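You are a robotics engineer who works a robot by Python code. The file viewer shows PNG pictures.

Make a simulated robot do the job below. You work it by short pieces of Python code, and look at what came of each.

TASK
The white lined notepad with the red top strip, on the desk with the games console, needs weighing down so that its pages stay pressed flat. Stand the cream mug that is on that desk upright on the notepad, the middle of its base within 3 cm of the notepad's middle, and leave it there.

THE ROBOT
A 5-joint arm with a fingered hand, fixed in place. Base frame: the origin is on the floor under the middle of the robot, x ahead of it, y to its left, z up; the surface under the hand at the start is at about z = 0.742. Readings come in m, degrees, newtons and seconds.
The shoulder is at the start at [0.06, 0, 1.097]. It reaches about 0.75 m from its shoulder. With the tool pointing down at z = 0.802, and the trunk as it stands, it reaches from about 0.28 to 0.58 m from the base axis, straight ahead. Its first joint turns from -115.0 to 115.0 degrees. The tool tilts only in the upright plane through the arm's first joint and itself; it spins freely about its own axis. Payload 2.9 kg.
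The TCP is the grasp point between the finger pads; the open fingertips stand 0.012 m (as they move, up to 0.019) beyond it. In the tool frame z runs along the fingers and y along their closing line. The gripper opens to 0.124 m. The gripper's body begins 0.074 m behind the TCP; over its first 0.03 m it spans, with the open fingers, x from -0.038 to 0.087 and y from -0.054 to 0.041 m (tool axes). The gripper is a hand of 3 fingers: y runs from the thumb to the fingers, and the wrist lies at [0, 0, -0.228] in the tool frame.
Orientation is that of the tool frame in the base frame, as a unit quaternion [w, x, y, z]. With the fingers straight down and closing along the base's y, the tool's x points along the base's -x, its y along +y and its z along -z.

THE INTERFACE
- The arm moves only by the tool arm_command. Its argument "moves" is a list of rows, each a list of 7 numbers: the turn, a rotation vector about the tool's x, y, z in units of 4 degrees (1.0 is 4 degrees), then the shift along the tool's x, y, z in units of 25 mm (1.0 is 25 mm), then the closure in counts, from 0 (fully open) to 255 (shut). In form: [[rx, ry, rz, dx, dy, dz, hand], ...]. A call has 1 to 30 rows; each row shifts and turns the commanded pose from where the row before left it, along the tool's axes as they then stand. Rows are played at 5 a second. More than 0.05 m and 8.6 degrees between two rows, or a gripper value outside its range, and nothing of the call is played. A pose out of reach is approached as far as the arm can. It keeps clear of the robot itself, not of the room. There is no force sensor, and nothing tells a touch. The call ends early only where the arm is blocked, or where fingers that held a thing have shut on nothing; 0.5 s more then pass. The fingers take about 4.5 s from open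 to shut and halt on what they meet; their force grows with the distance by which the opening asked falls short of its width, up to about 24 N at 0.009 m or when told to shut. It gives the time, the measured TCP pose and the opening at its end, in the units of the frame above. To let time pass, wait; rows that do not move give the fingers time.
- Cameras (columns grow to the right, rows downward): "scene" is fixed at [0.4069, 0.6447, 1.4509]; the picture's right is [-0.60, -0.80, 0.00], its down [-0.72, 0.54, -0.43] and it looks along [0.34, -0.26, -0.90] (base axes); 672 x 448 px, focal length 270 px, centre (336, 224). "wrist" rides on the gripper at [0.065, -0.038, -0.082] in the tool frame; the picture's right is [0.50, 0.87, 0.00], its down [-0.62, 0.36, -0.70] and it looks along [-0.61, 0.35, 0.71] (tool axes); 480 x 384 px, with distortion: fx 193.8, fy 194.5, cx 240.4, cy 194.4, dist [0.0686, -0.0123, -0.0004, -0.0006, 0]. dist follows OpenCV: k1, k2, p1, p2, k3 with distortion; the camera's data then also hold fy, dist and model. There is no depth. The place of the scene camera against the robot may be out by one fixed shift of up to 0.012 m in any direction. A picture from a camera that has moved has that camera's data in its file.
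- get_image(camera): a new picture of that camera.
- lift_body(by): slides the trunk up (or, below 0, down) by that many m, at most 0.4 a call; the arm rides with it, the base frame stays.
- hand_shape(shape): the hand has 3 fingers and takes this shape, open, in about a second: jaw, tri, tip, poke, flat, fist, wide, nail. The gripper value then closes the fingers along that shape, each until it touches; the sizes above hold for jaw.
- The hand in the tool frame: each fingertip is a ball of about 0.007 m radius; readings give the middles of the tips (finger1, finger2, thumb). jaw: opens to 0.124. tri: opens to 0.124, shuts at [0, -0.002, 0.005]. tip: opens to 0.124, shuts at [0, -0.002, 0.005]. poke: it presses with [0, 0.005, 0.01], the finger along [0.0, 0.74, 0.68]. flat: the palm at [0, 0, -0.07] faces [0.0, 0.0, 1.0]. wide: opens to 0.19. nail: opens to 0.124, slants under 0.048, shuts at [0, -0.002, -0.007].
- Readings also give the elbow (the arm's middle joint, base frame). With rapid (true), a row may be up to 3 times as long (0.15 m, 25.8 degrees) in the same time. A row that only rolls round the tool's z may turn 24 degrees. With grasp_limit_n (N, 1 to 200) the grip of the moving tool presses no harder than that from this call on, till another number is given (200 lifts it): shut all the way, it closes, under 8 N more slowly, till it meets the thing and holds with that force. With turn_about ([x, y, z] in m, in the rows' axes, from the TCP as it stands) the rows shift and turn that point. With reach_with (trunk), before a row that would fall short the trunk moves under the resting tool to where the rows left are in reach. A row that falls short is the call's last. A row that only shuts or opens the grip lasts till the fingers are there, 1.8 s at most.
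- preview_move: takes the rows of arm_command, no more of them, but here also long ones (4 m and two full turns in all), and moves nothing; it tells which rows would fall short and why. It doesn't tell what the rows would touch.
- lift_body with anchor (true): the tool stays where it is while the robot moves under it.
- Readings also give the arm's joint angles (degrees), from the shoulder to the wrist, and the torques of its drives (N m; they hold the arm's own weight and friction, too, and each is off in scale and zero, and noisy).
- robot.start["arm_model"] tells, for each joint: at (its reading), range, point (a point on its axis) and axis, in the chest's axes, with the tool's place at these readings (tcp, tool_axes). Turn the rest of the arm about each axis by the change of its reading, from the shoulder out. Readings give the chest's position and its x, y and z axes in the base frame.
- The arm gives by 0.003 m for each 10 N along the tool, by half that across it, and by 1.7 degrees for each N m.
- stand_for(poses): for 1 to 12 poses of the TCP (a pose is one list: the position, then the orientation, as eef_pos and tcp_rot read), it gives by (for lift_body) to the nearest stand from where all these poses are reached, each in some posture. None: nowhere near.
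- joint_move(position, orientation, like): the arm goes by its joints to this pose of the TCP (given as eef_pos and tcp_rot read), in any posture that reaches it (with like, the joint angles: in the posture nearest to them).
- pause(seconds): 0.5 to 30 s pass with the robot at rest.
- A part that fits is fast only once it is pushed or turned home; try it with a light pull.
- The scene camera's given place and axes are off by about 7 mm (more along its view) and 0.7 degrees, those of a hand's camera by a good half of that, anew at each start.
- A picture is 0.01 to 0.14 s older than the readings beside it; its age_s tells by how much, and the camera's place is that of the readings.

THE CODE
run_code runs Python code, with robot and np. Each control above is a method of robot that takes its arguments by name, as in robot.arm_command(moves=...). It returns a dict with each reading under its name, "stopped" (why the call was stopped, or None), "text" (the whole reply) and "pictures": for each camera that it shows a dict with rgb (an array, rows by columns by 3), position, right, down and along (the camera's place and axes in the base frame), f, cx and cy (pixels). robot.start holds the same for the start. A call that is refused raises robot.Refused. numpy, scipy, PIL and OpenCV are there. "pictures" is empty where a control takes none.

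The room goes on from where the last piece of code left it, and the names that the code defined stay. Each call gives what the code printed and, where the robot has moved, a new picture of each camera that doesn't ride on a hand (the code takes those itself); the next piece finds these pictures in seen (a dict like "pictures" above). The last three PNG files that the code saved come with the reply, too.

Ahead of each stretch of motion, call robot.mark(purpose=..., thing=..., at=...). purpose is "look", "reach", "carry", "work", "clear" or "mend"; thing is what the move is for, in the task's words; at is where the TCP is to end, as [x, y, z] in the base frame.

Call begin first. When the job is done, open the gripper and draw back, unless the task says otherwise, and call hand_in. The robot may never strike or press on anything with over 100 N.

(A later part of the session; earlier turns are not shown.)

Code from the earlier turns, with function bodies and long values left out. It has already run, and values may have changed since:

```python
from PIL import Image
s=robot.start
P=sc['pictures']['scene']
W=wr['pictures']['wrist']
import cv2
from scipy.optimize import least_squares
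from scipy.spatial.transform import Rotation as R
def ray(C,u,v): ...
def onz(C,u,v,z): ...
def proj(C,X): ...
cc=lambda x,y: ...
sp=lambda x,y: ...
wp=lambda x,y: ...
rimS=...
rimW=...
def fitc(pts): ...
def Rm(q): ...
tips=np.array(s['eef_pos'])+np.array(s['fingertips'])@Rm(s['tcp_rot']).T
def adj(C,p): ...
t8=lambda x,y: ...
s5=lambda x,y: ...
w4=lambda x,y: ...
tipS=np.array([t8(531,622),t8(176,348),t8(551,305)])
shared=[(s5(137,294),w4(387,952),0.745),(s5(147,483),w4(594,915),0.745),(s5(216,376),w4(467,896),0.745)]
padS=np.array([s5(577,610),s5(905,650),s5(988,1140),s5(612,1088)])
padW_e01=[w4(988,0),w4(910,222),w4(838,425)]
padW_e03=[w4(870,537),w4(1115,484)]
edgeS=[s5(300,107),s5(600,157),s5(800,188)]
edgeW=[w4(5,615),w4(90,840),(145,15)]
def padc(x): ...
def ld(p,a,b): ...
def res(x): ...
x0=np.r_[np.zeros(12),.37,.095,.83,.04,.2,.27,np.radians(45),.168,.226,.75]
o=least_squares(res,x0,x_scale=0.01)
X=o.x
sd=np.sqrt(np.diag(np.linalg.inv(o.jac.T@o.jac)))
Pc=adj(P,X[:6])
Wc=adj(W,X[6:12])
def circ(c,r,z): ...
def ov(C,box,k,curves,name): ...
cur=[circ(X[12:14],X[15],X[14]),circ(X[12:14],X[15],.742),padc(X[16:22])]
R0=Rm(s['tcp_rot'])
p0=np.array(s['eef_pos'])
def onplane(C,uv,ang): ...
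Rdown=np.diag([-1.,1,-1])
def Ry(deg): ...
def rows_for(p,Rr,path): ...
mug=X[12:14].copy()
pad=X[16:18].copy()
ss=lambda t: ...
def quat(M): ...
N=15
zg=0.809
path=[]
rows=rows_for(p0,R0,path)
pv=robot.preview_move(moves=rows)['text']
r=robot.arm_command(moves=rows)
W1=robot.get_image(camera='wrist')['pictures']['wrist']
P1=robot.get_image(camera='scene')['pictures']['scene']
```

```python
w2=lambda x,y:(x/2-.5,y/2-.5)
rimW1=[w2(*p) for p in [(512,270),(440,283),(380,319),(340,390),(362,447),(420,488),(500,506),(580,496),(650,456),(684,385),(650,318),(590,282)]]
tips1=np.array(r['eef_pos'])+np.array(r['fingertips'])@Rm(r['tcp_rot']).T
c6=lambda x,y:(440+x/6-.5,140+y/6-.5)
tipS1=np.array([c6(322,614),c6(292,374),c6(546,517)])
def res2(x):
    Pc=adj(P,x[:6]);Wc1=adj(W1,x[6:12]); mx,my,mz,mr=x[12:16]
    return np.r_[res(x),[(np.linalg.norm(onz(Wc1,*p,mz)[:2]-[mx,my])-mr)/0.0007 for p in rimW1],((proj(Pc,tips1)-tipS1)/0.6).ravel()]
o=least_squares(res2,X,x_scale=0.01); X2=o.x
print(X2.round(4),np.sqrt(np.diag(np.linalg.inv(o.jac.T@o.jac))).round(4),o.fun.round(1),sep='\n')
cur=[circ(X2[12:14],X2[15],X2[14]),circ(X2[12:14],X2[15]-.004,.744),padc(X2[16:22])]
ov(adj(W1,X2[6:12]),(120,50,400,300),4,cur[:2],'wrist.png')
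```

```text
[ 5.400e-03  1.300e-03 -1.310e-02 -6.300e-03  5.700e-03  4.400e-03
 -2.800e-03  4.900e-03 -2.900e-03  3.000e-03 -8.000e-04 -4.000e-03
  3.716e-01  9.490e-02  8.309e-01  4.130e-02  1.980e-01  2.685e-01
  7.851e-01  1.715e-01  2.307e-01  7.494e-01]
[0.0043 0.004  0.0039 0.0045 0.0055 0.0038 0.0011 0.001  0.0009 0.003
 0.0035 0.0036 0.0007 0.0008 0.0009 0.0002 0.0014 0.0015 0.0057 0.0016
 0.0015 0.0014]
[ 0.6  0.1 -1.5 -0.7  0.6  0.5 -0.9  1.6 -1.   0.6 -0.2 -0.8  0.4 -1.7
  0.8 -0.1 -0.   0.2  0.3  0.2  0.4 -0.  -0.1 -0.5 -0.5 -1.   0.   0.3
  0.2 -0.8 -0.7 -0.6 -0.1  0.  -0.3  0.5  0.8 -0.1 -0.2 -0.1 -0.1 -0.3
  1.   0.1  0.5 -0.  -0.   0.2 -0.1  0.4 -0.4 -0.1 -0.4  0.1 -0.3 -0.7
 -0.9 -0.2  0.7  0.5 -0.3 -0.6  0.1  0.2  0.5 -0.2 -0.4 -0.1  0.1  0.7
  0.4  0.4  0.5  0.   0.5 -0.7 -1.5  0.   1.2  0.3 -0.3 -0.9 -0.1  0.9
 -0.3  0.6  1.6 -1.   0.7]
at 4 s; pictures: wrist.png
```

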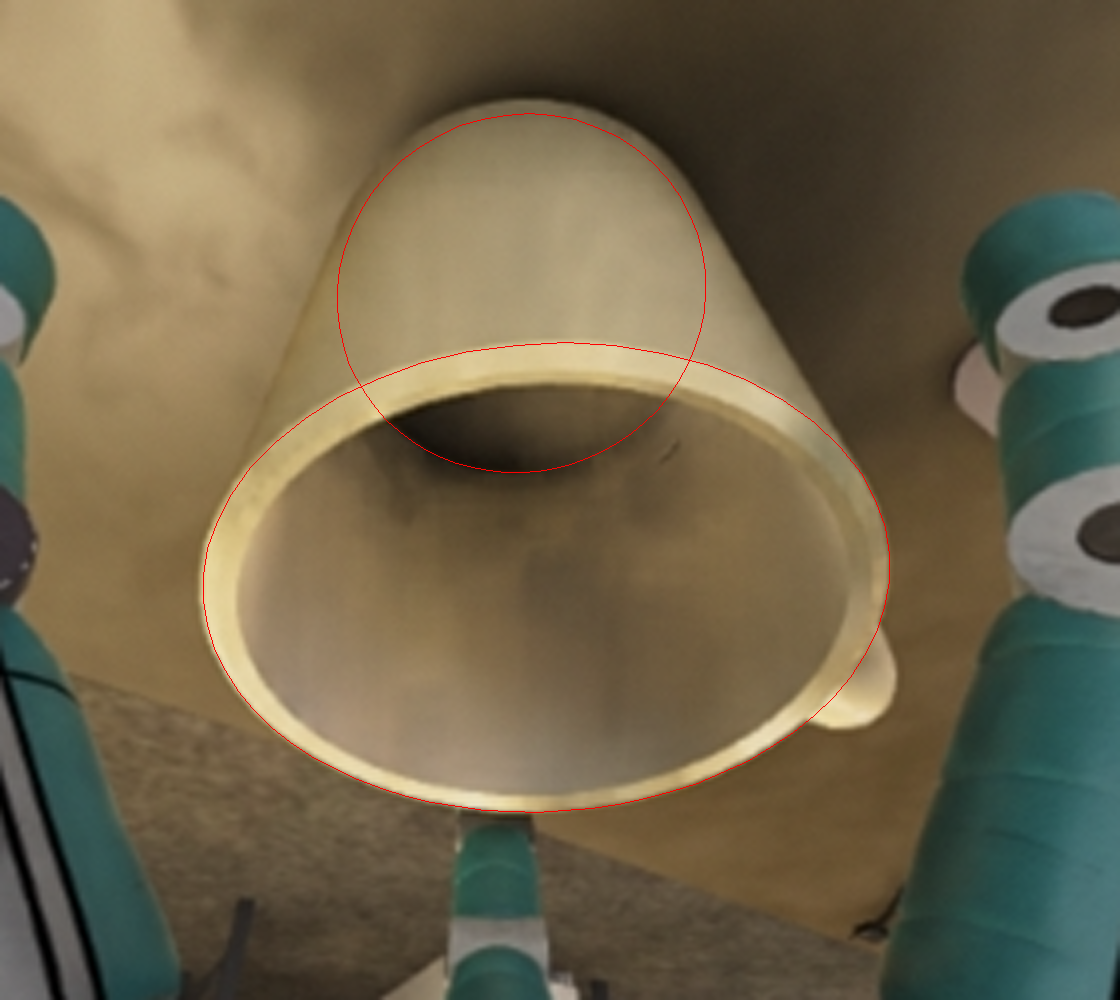

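```python
mug=X2[12:14].copy();pad=X2[16:18].copy()
Rg=Ry(-45)
d=Rg.T@np.array([0.0018,0.0035,0])/0.025
robot.mark(purpose='reach',thing='cream mug',at=[*map(float,mug),zg])
r=robot.arm_command(moves=[[0,0,0,*map(float,d),40],[0,0,0,0,0,0,255]],grasp_limit_n=20);print(r['text'])
W2=robot.get_image(camera='wrist')['pictures']['wrist'];g=robot.get_image(camera='scene');P2=g['pictures']['scene'];print(g['text'])
ov(adj(W2,X2[6:12]),(0,0,480,384),2,cur[:1],'wrist.png');ov(adj(P2,X2[:6]),(440,140,600,280),6,cur[:1],'crop.png')
```

```text
time: 6.9
eef_pos: [0.3722, 0.0953, 0.8082]
tcp_rot: [0.001, 0.381, 0.924, 0.0]
opening: 0.0739
shape: jaw
fingertips: [[0.0366, 0.0203, 0.0041], [-0.0359, 0.0212, 0.0051], [-0.0001, -0.0446, 0.0048]]
joint angles: [-16.7, 51.8, 0.0, 117.7, 0.0, 10.5, -28.4]
joint torques: [-0.1, -10.16, -0.13, -0.51, -0.04, -0.09, 0.1]
elbow: [0.3025, 0.0745, 1.2551]
joints allow a turn about the tool's z of: [200.0, -140.0]
trunk travel left (down, up): [-0.638, 0.352]
chest position: [0.0007, 0.0013, 1.0979]
chest axes: [[1.0, 0.0, -0.0009], [0.0, 1.0, -0.0016], [0.0009, 0.0016, 1.0]]
taken
at 7 s; pictures: scene, wrist.png, crop.png
```

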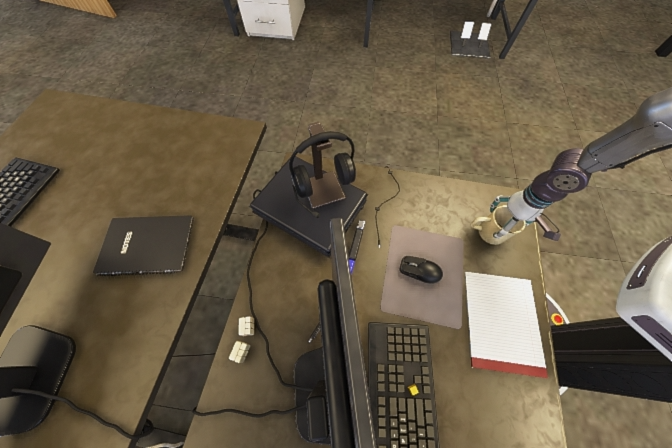

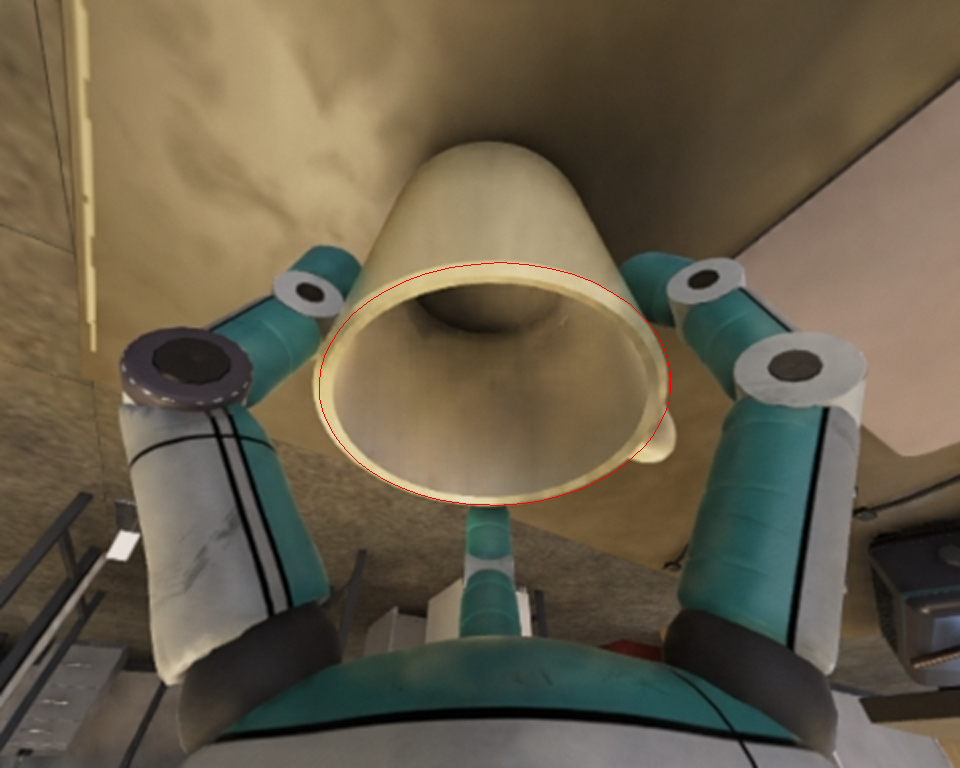

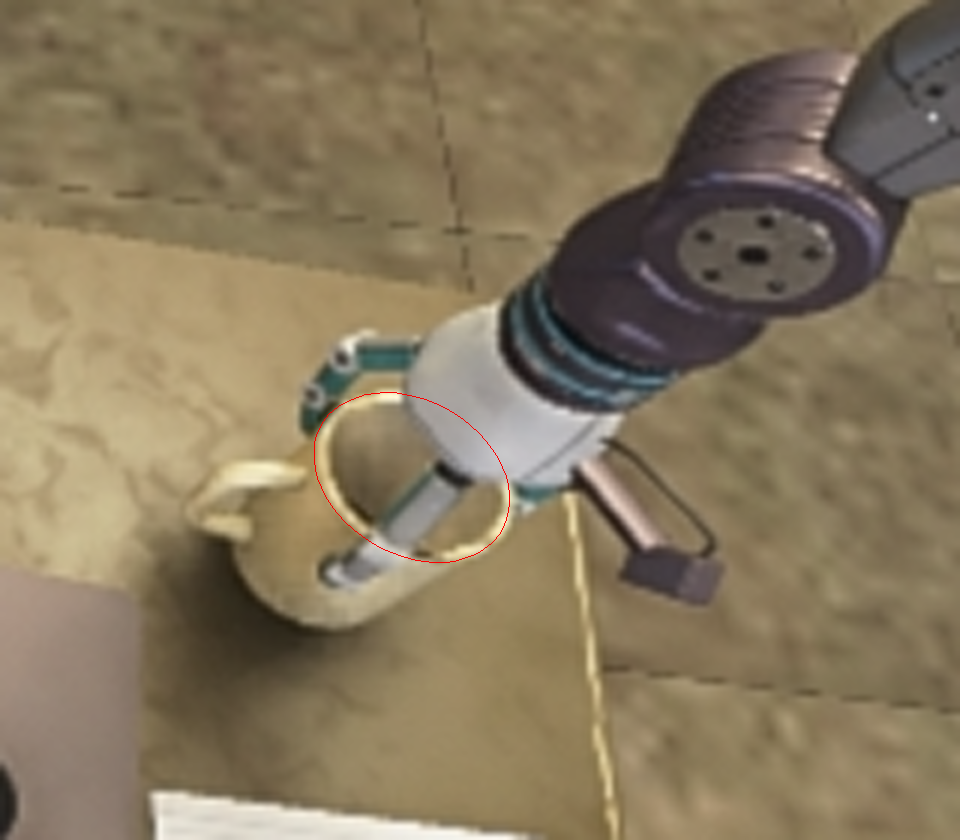

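```python
pg=np.array(r['eef_pos'])
N=18; path=[]
zend=pg[2]+0.0075+0.02
for i in range(1,N+1):
    t=i/N; a=ss(np.clip((t-0.15)/0.8,0,1))
    z=pg[2]+0.058*ss(min(1,t/0.4))-(pg[2]+0.058-zend)*ss(np.clip((t-0.6)/0.4,0,1))
    path.append((np.r_[pg[:2]+(pad-pg[:2])*a,z],Rg,255))
rows=rows_for(pg,Rg,path)
pv=robot.preview_move(moves=rows)['text'];print(pv)
assert 'every row is in reach' in pv
robot.mark(purpose='carry',thing='cream mug',at=[*map(float,pad),float(pg[2]+0.0075)])
r=robot.arm_command(moves=rows);print(r['text'])
W3=robot.get_image(camera='wrist')['pictures']['wrist'];P3=robot.get_image(camera='scene')['pictures']['scene']
dp=np.array(r['eef_pos'])-pg
cur3=[cur[0]+dp,cur[1]+dp,cur[2]]
ov(adj(W3,X2[6:12]),(0,0,480,384),2,cur3[:2],'wrist.png');ov(adj(P3,X2[:6]),(440,240,600,390),6,cur3,'crop.png')
```

```text
every row is in reach
fingertips at the last pose, as now bent (base frame): [[0.186, 0.308, 0.832], [0.237, 0.257, 0.832], [0.165, 0.235, 0.832]]
time: 11.0
eef_pos: [0.1961, 0.2679, 0.8375]
tcp_rot: [0.002, 0.382, 0.924, 0.002]
opening: 0.0739
shape: jaw
fingertips: [[0.0377, 0.0222, 0.0056], [-0.0348, 0.0192, 0.0051], [0.0001, -0.0458, 0.0041]]
joint angles: [-62.9, 44.4, 0.0, 126.7, 0.0, 8.5, 17.8]
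joint torques: [0.13, -9.76, -0.11, -0.77, -0.03, -0.08, 0.06]
elbow: [0.1616, 0.2046, 1.2843]
joints allow a turn about the tool's z of: [150.0, -70.0]
trunk travel left (down, up): [-0.638, 0.352]
chest position: [-0.0, 0.0031, 1.0981]
chest axes: [[1.0, 0.0, 0.0], [0.0, 1.0, -0.0027], [0.0, 0.0027, 1.0]]
at 11 s; pictures: scene, wrist.png, crop.png
```

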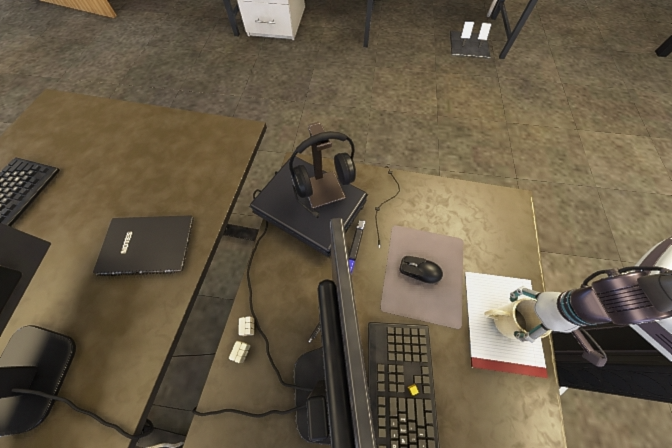

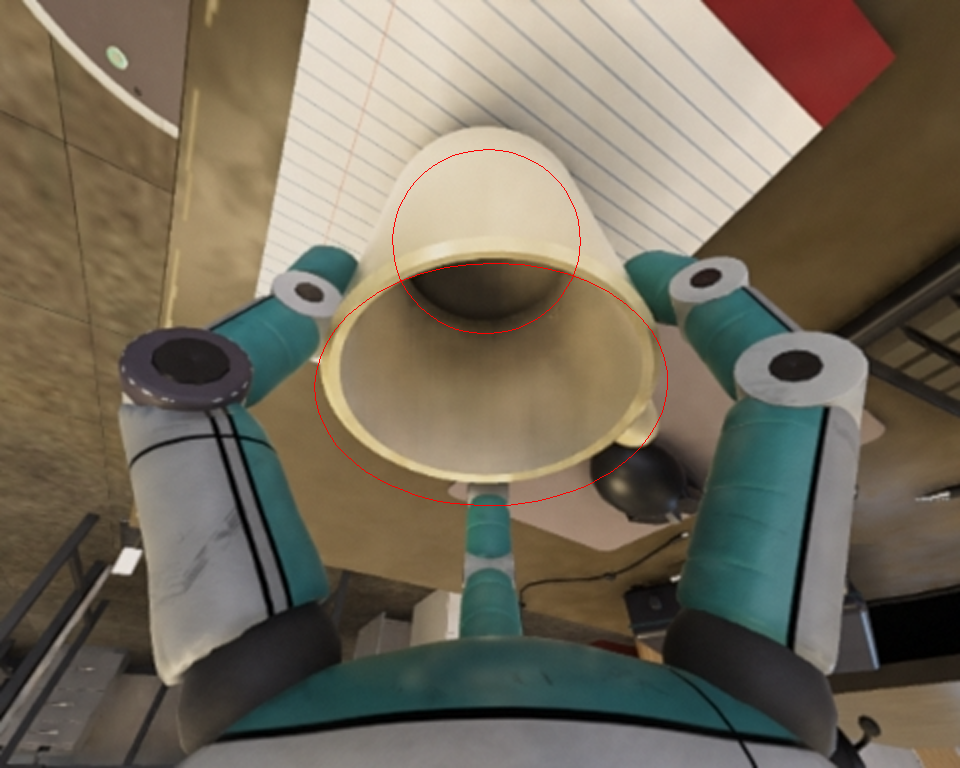

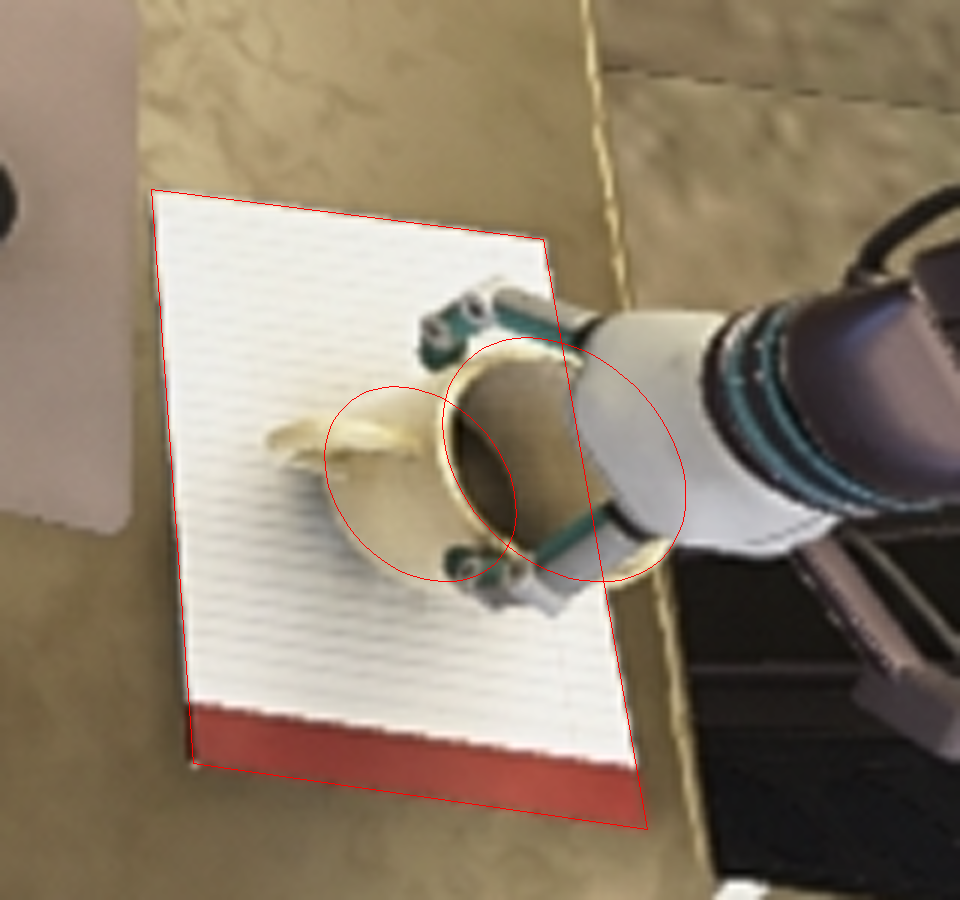

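```python
Image.fromarray(W3['rgb']).crop((145,50,345,260)).resize((1000,1050),Image.BICUBIC).save('crop.png')
Image.fromarray(W2['rgb']).crop((145,50,345,260)).resize((1000,1050),Image.BICUBIC).save('crop2.png')
Wc3=adj(W3,X2[6:12])
pcs=padc(X2[16:22])
for z in (.746,.7495,.753):
    a=[onz(Wc3,*w2(*p),z) for p in [(309,2),(283,150),(258,290)]]; b=[onz(Wc3,*w2(*p),z) for p in [(896,58),(821,128),(700,248)]]
    print(z,[round(ld(p,pcs[1],pcs[2]),4) for p in a],[round(ld(p,pcs[0],pcs[3]),4) for p in b],b[0],pcs[3])
```

```text
0.746 [np.float64(0.0001), np.float64(0.0003), np.float64(-0.0003)] [np.float64(-0.0034), np.float64(-0.0023), np.float64(-0.0026)] [0.17853606 0.41418985 0.746     ] [0.17715746 0.41071955 0.74940073]
0.7495 [np.float64(-0.0008), np.float64(-0.0006), np.float64(-0.0011)] [np.float64(-0.0009), np.float64(0.0003), np.float64(-0.0001)] [0.17746876 0.41162333 0.7495    ] [0.17715746 0.41071955 0.74940073]
0.753 [np.float64(-0.0017), np.float64(-0.0015), np.float64(-0.002)] [np.float64(0.0017), np.float64(0.0028), np.float64(0.0025)] [0.17640146 0.40905681 0.753     ] [0.17715746 0.41071955 0.74940073]
at 11 s; pictures: crop.png, crop2.png
```

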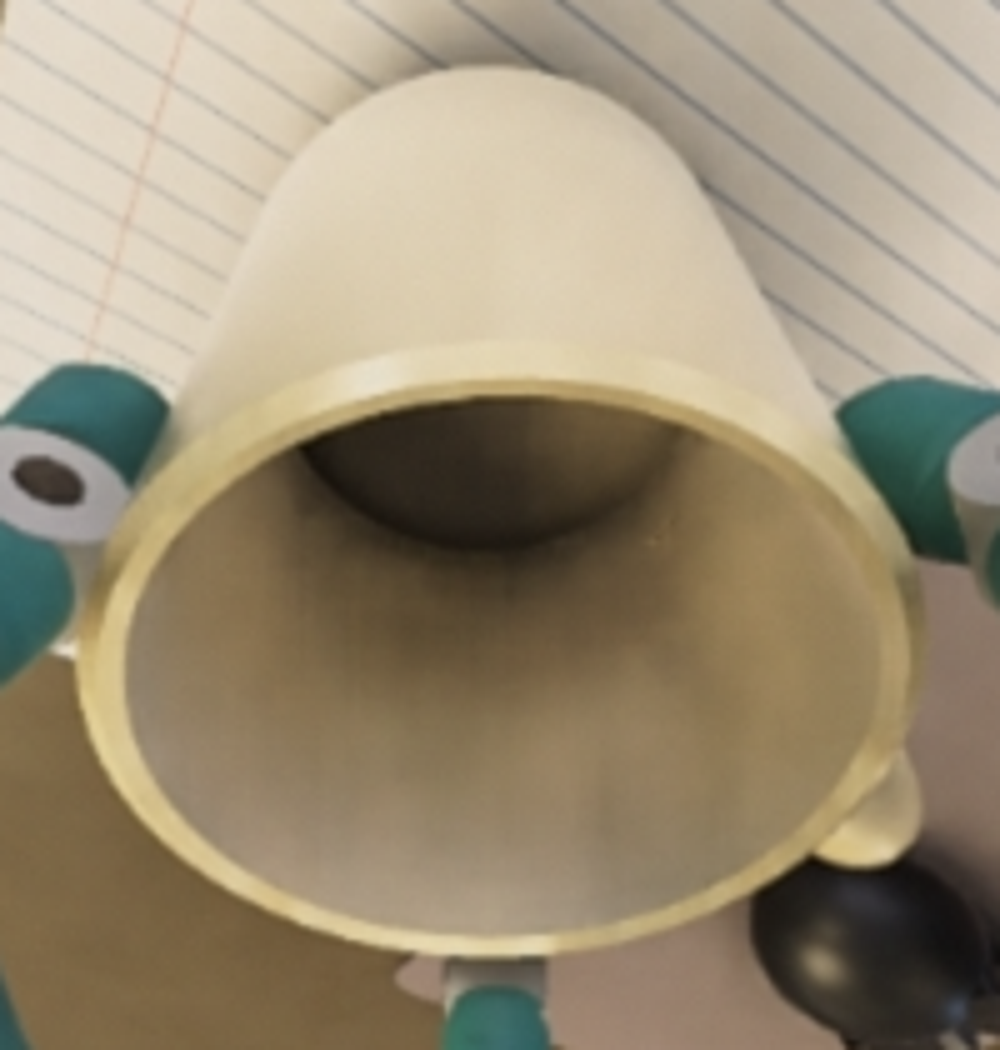

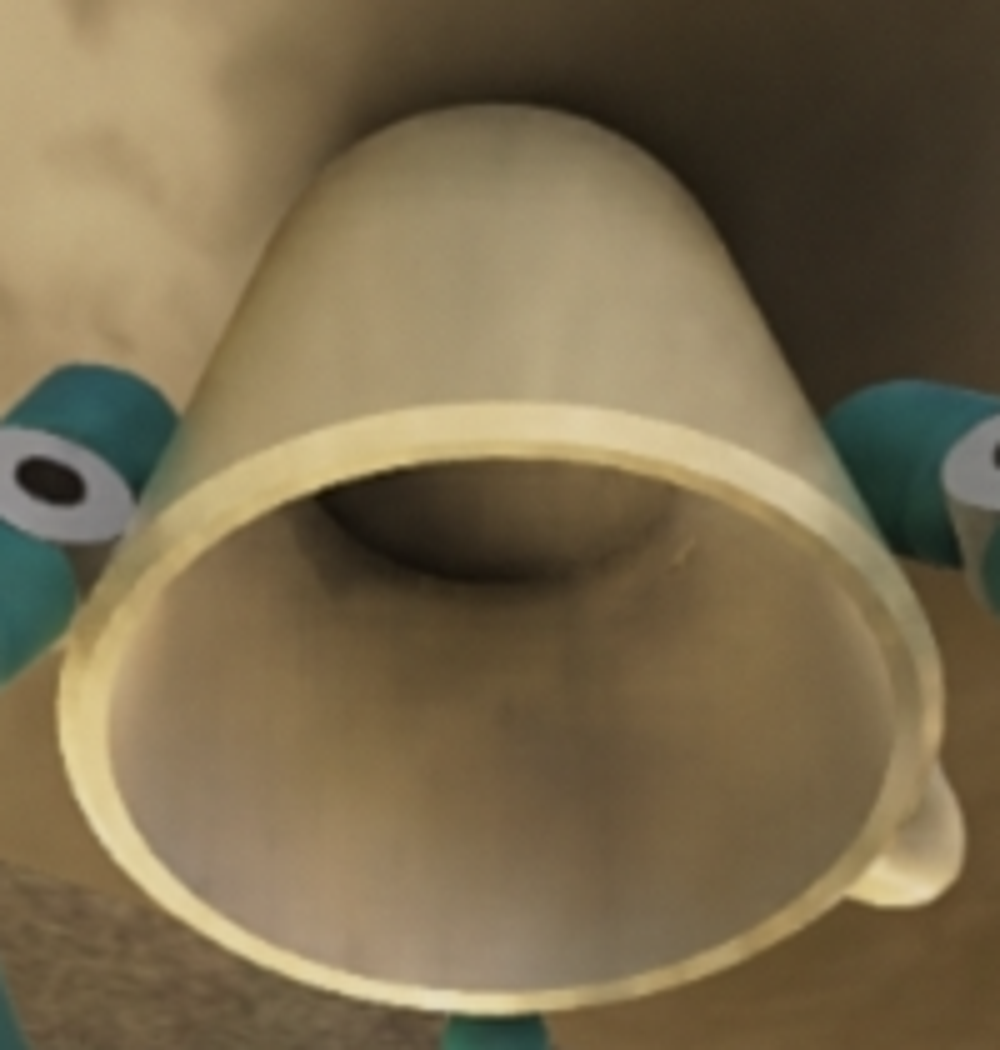

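```python
w5=lambda x,y:(145+x/5-.5,50+y/5-.5)
rim3=[w5(*p) for p in [(505,338),(350,360),(200,435),(105,555),(77,670),(125,800),(280,912),(490,955),(700,918),(810,852),(925,650),(885,500),(780,410),(650,355)]]
rim2=[w5(*p) for p in [(505,400),(350,420),(200,485),(90,595),(58,710),(110,850),(280,970),(490,1015),(700,977),(843,893),(945,710),(900,570),(780,465),(650,417)]]
b3=[w5(*p) for p in [(330,122),(400,82),(490,64),(590,90),(660,137)]]
b2=[w5(*p) for p in [(330,162),(400,120),(490,102),(590,121),(660,163)]]
def fitm(C,rim,b,c0,rb=None):
    def f(x):
        c=x[:3];n=np.array([x[3],x[4],1]);n=n/np.linalg.norm(n);out=[]
        for pts,cc_,rr,sg in ((rim,c,X2[15],1),(b,c-n*0.083,rb or x[5],1)):
            for p in pts:
                d=ray(C,*p);t=((cc_-C['position'])@n)/(d@n);out.append((np.linalg.norm(C['position']+t*d-cc_)-rr)/sg)
        if rb is None: out+=[x[3]*.1,x[4]*.1]
        return out
    o=least_squares(f,np.r_[c0,0,0,.039]);return o.x,np.std(o.fun)
m2,e=fitm(adj(W2,X2[6:12]),rim2,b2,X2[12:15]);print(m2.round(4),e,m2[:3]-pg)
m3,e=fitm(Wc3,rim3,b3,X2[12:15]+dp,m2[5]);print(m3.round(4),e,m3[:3]-np.array(r['eef_pos']))
n=np.r_[m3[3:5],1];n/=np.linalg.norm(n);base=m3[:3]-n*(m2[2]-.742);print(base,np.degrees(np.arccos(n[2])),pad)
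```

```text
[ 0.3708  0.094   0.831  -0.0015  0.0014  0.0401] 0.00024208651571389463 [-0.00140488 -0.00126935  0.02283539]
[0.1936 0.2681 0.8533 0.0123 0.0077 0.039 ] 0.00022362499520994745 [-0.00252298  0.00023815  0.01581826]
[0.19247824 0.26745134 0.76429231] 0.8338779827813144 [0.19804304 0.26850135]
at 11 s; pictures: none, as the robot has not moved
```

```python
p3=np.array(r['eef_pos'])
tot=np.array([0.004,0.001,-0.0158])
path=[(p3+tot*np.array([a,a,b]),Rg,255) for a,b in [(.4,.25),(.8,.55),(1,.78),(1,.92),(1,1)]]
robot.mark(purpose='carry',thing='cream mug',at=[*map(float,p3+tot)])
r=robot.arm_command(moves=rows_for(p3,Rg,path));print(r['text'])
W4=robot.get_image(camera='wrist')['pictures']['wrist'];P4=robot.get_image(camera='scene')['pictures']['scene']
Image.fromarray(W4['rgb']).crop((145,50,345,260)).resize((1000,1050),Image.BICUBIC).save('wrist.png')
ov(adj(P4,X2[:6]),(440,240,600,390),6,[circ(pad,X2[15],.8383),circ(pad,.037,.7515)],'crop.png')
```

```text
time: 12.5
eef_pos: [0.1993, 0.2681, 0.8217]
tcp_rot: [0.002, 0.382, 0.924, 0.002]
opening: 0.0742
shape: jaw
fingertips: [[0.0377, 0.0222, 0.0056], [-0.0348, 0.0192, 0.0051], [0.0001, -0.0458, 0.0041]]
joint angles: [-62.3, 47.7, 0.0, 125.5, 0.0, 6.4, 17.2]
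joint torques: [-0.24, -9.57, -0.11, -0.33, -0.04, -0.16, 0.13]
elbow: [0.1698, 0.2124, 1.2726]
joints allow a turn about the tool's z of: [150.0, -190.0]
trunk travel left (down, up): [-0.638, 0.352]
chest position: [-0.0, 0.0031, 1.0981]
chest axes: [[1.0, 0.0, 0.0], [0.0, 1.0, -0.0027], [0.0, 0.0027, 1.0]]
at 12 s; pictures: scene, wrist.png, crop.png
```

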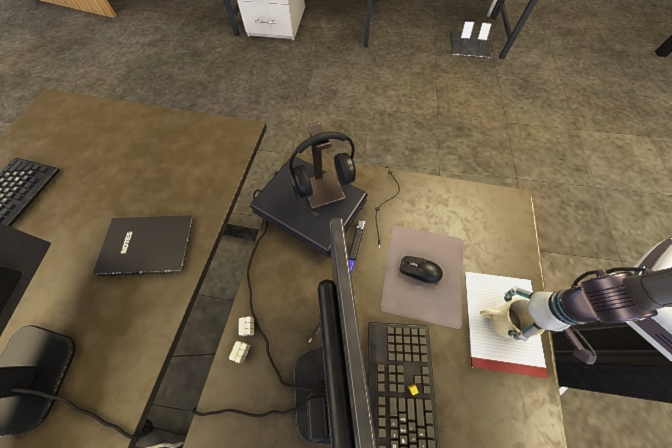

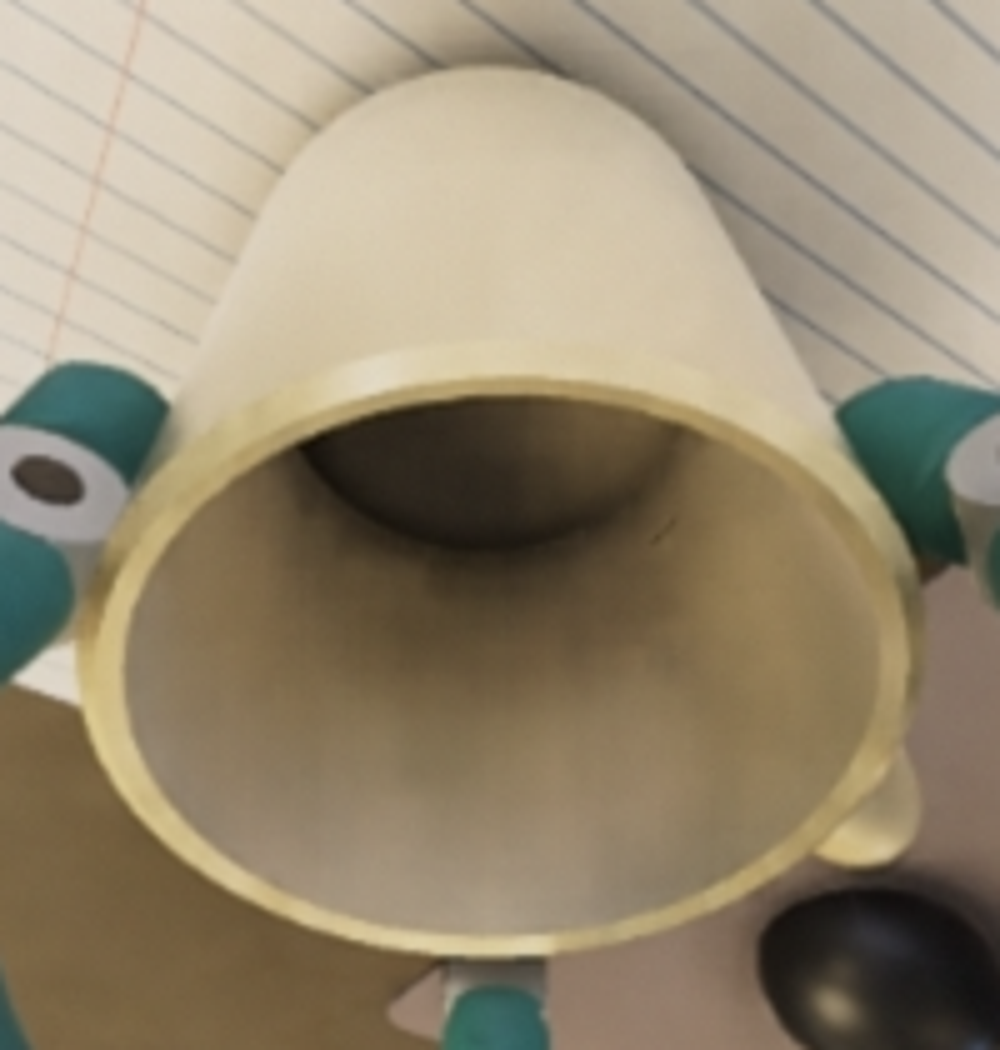

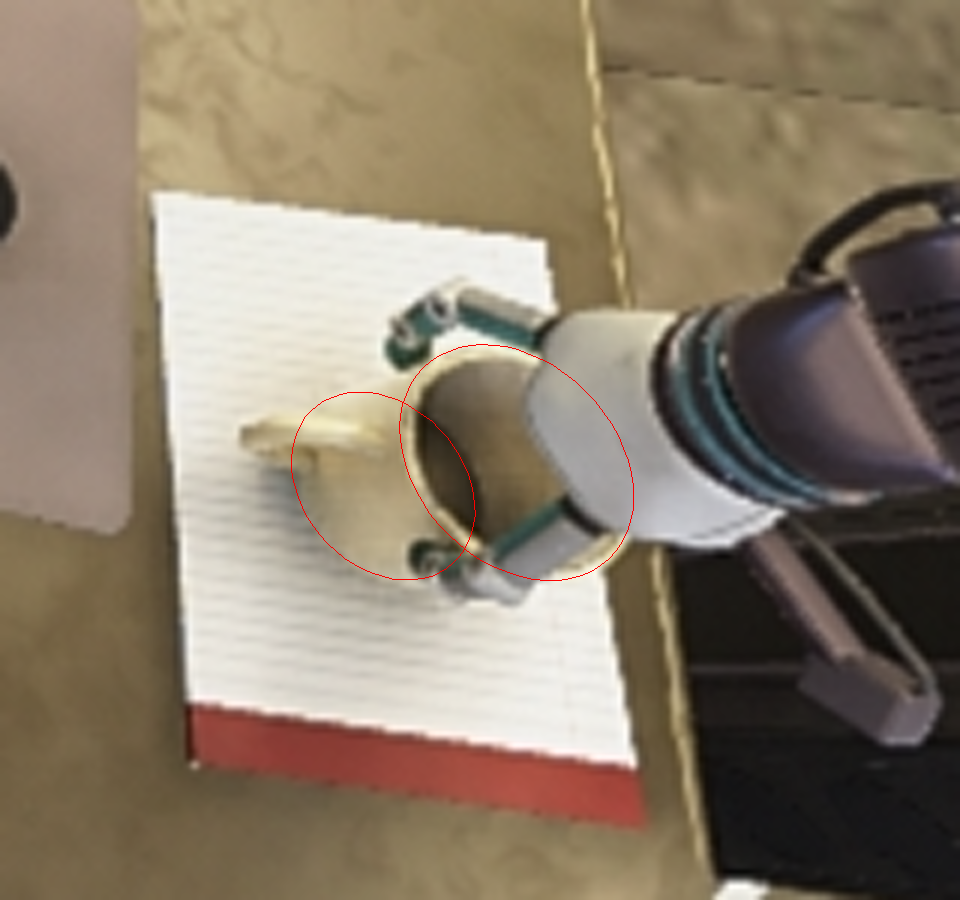

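```python
p4=np.array(r['eef_pos'])
up=[[0,0,0,0,0,-x,0] for x in (.25,.6,.9,1.0,1.0,.8,.45,.2)]
pv=robot.preview_move(moves=up)['text'];print(pv)
assert 'every row is in reach' in pv
r=robot.arm_command(moves=[[0,0,0,0,0,.06,255]]);print(r['eef_pos'],r['joint torques'])
robot.mark(purpose='clear',thing='cream mug',at=[float(p4[0]),float(p4[1]),0.95])
r=robot.arm_command(moves=[[0,0,0,0,0,0,0]]+up);print(r['text'])
W5=robot.get_image(camera='wrist')['pictures']['wrist'];P5=robot.get_image(camera='scene')['pictures']['scene']
cf=[circ(pad,X2[15],.8383),circ(pad,.037,.7515)]
ov(adj(W5,X2[6:12]),(0,0,480,384),2,cf,'wrist.png')
ov(adj(P5,X2[:6]),(440,240,600,390),6,cf+[pcs],'crop.png')
```

```text
every row is in reach
fingertips at the last pose, as now bent (base frame): [[0.189, 0.31, 0.946], [0.24, 0.257, 0.946], [0.168, 0.235, 0.946]]
[0.1996, 0.2683, 0.8212] [0.28, -9.7, -0.02, -0.86, -0.04, -0.27, 0.11]
time: 16.9
eef_pos: [0.1994, 0.2681, 0.9503]
tcp_rot: [0.002, 0.382, 0.924, 0.002]
opening: 0.1224
shape: jaw
fingertips: [[0.0603, 0.035, 0.0047], [-0.0598, 0.0353, 0.0044], [0.0, -0.0696, 0.0037]]
joint angles: [-62.2, 24.2, 0.0, 123.5, 0.0, 31.9, 17.1]
joint torques: [0.45, -7.05, -0.03, -1.38, -0.04, -0.12, 0.05]
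elbow: [0.1347, 0.1312, 1.353]
joints allow a turn about the tool's z of: [150.0, -190.0]
trunk travel left (down, up): [-0.638, 0.352]
chest position: [-0.0003, 0.0026, 1.0981]
chest axes: [[1.0, 0.0, 0.0003], [0.0, 1.0, -0.0022], [-0.0003, 0.0022, 1.0]]
at 17 s; pictures: scene, wrist.png, crop.png
```

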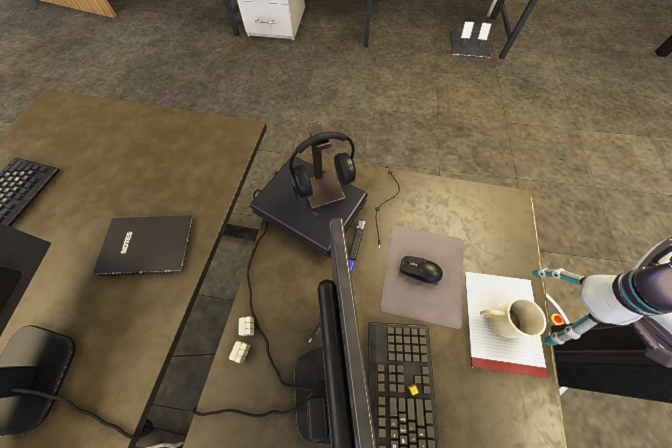

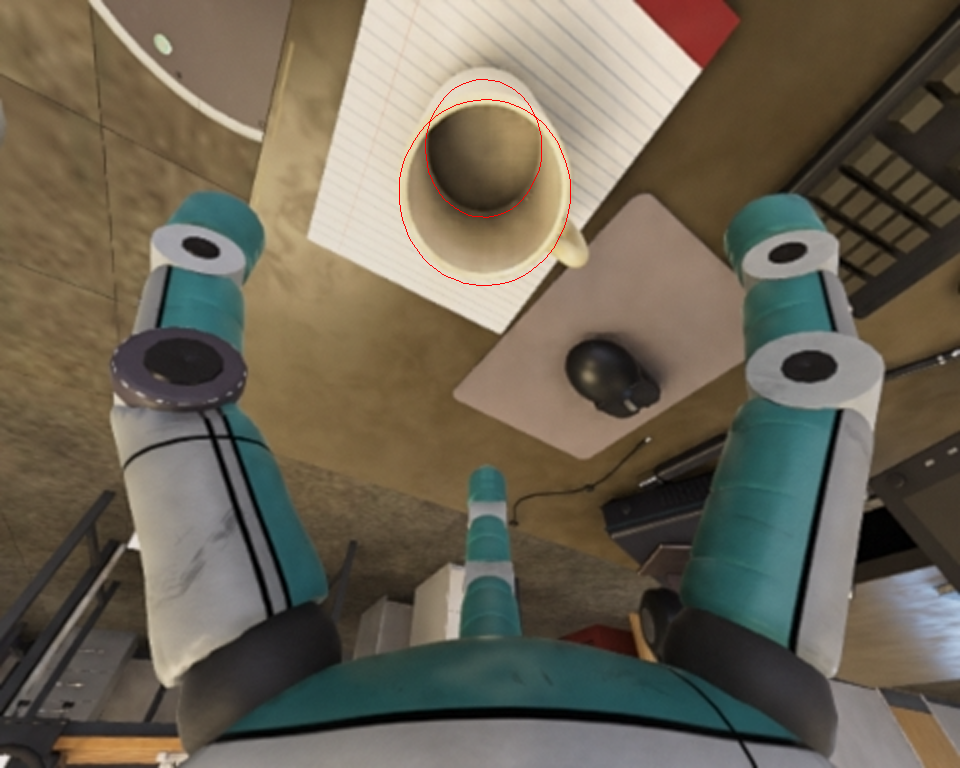

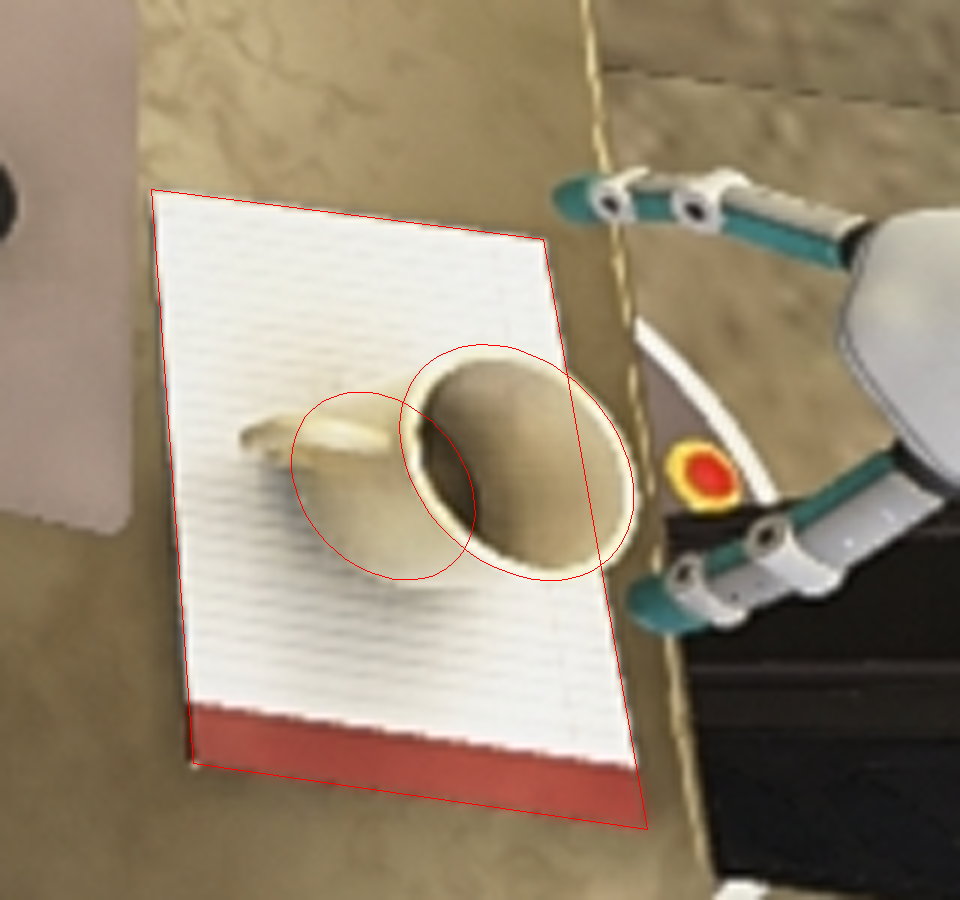

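Request:
hand_in()

```text
Handed in.
```

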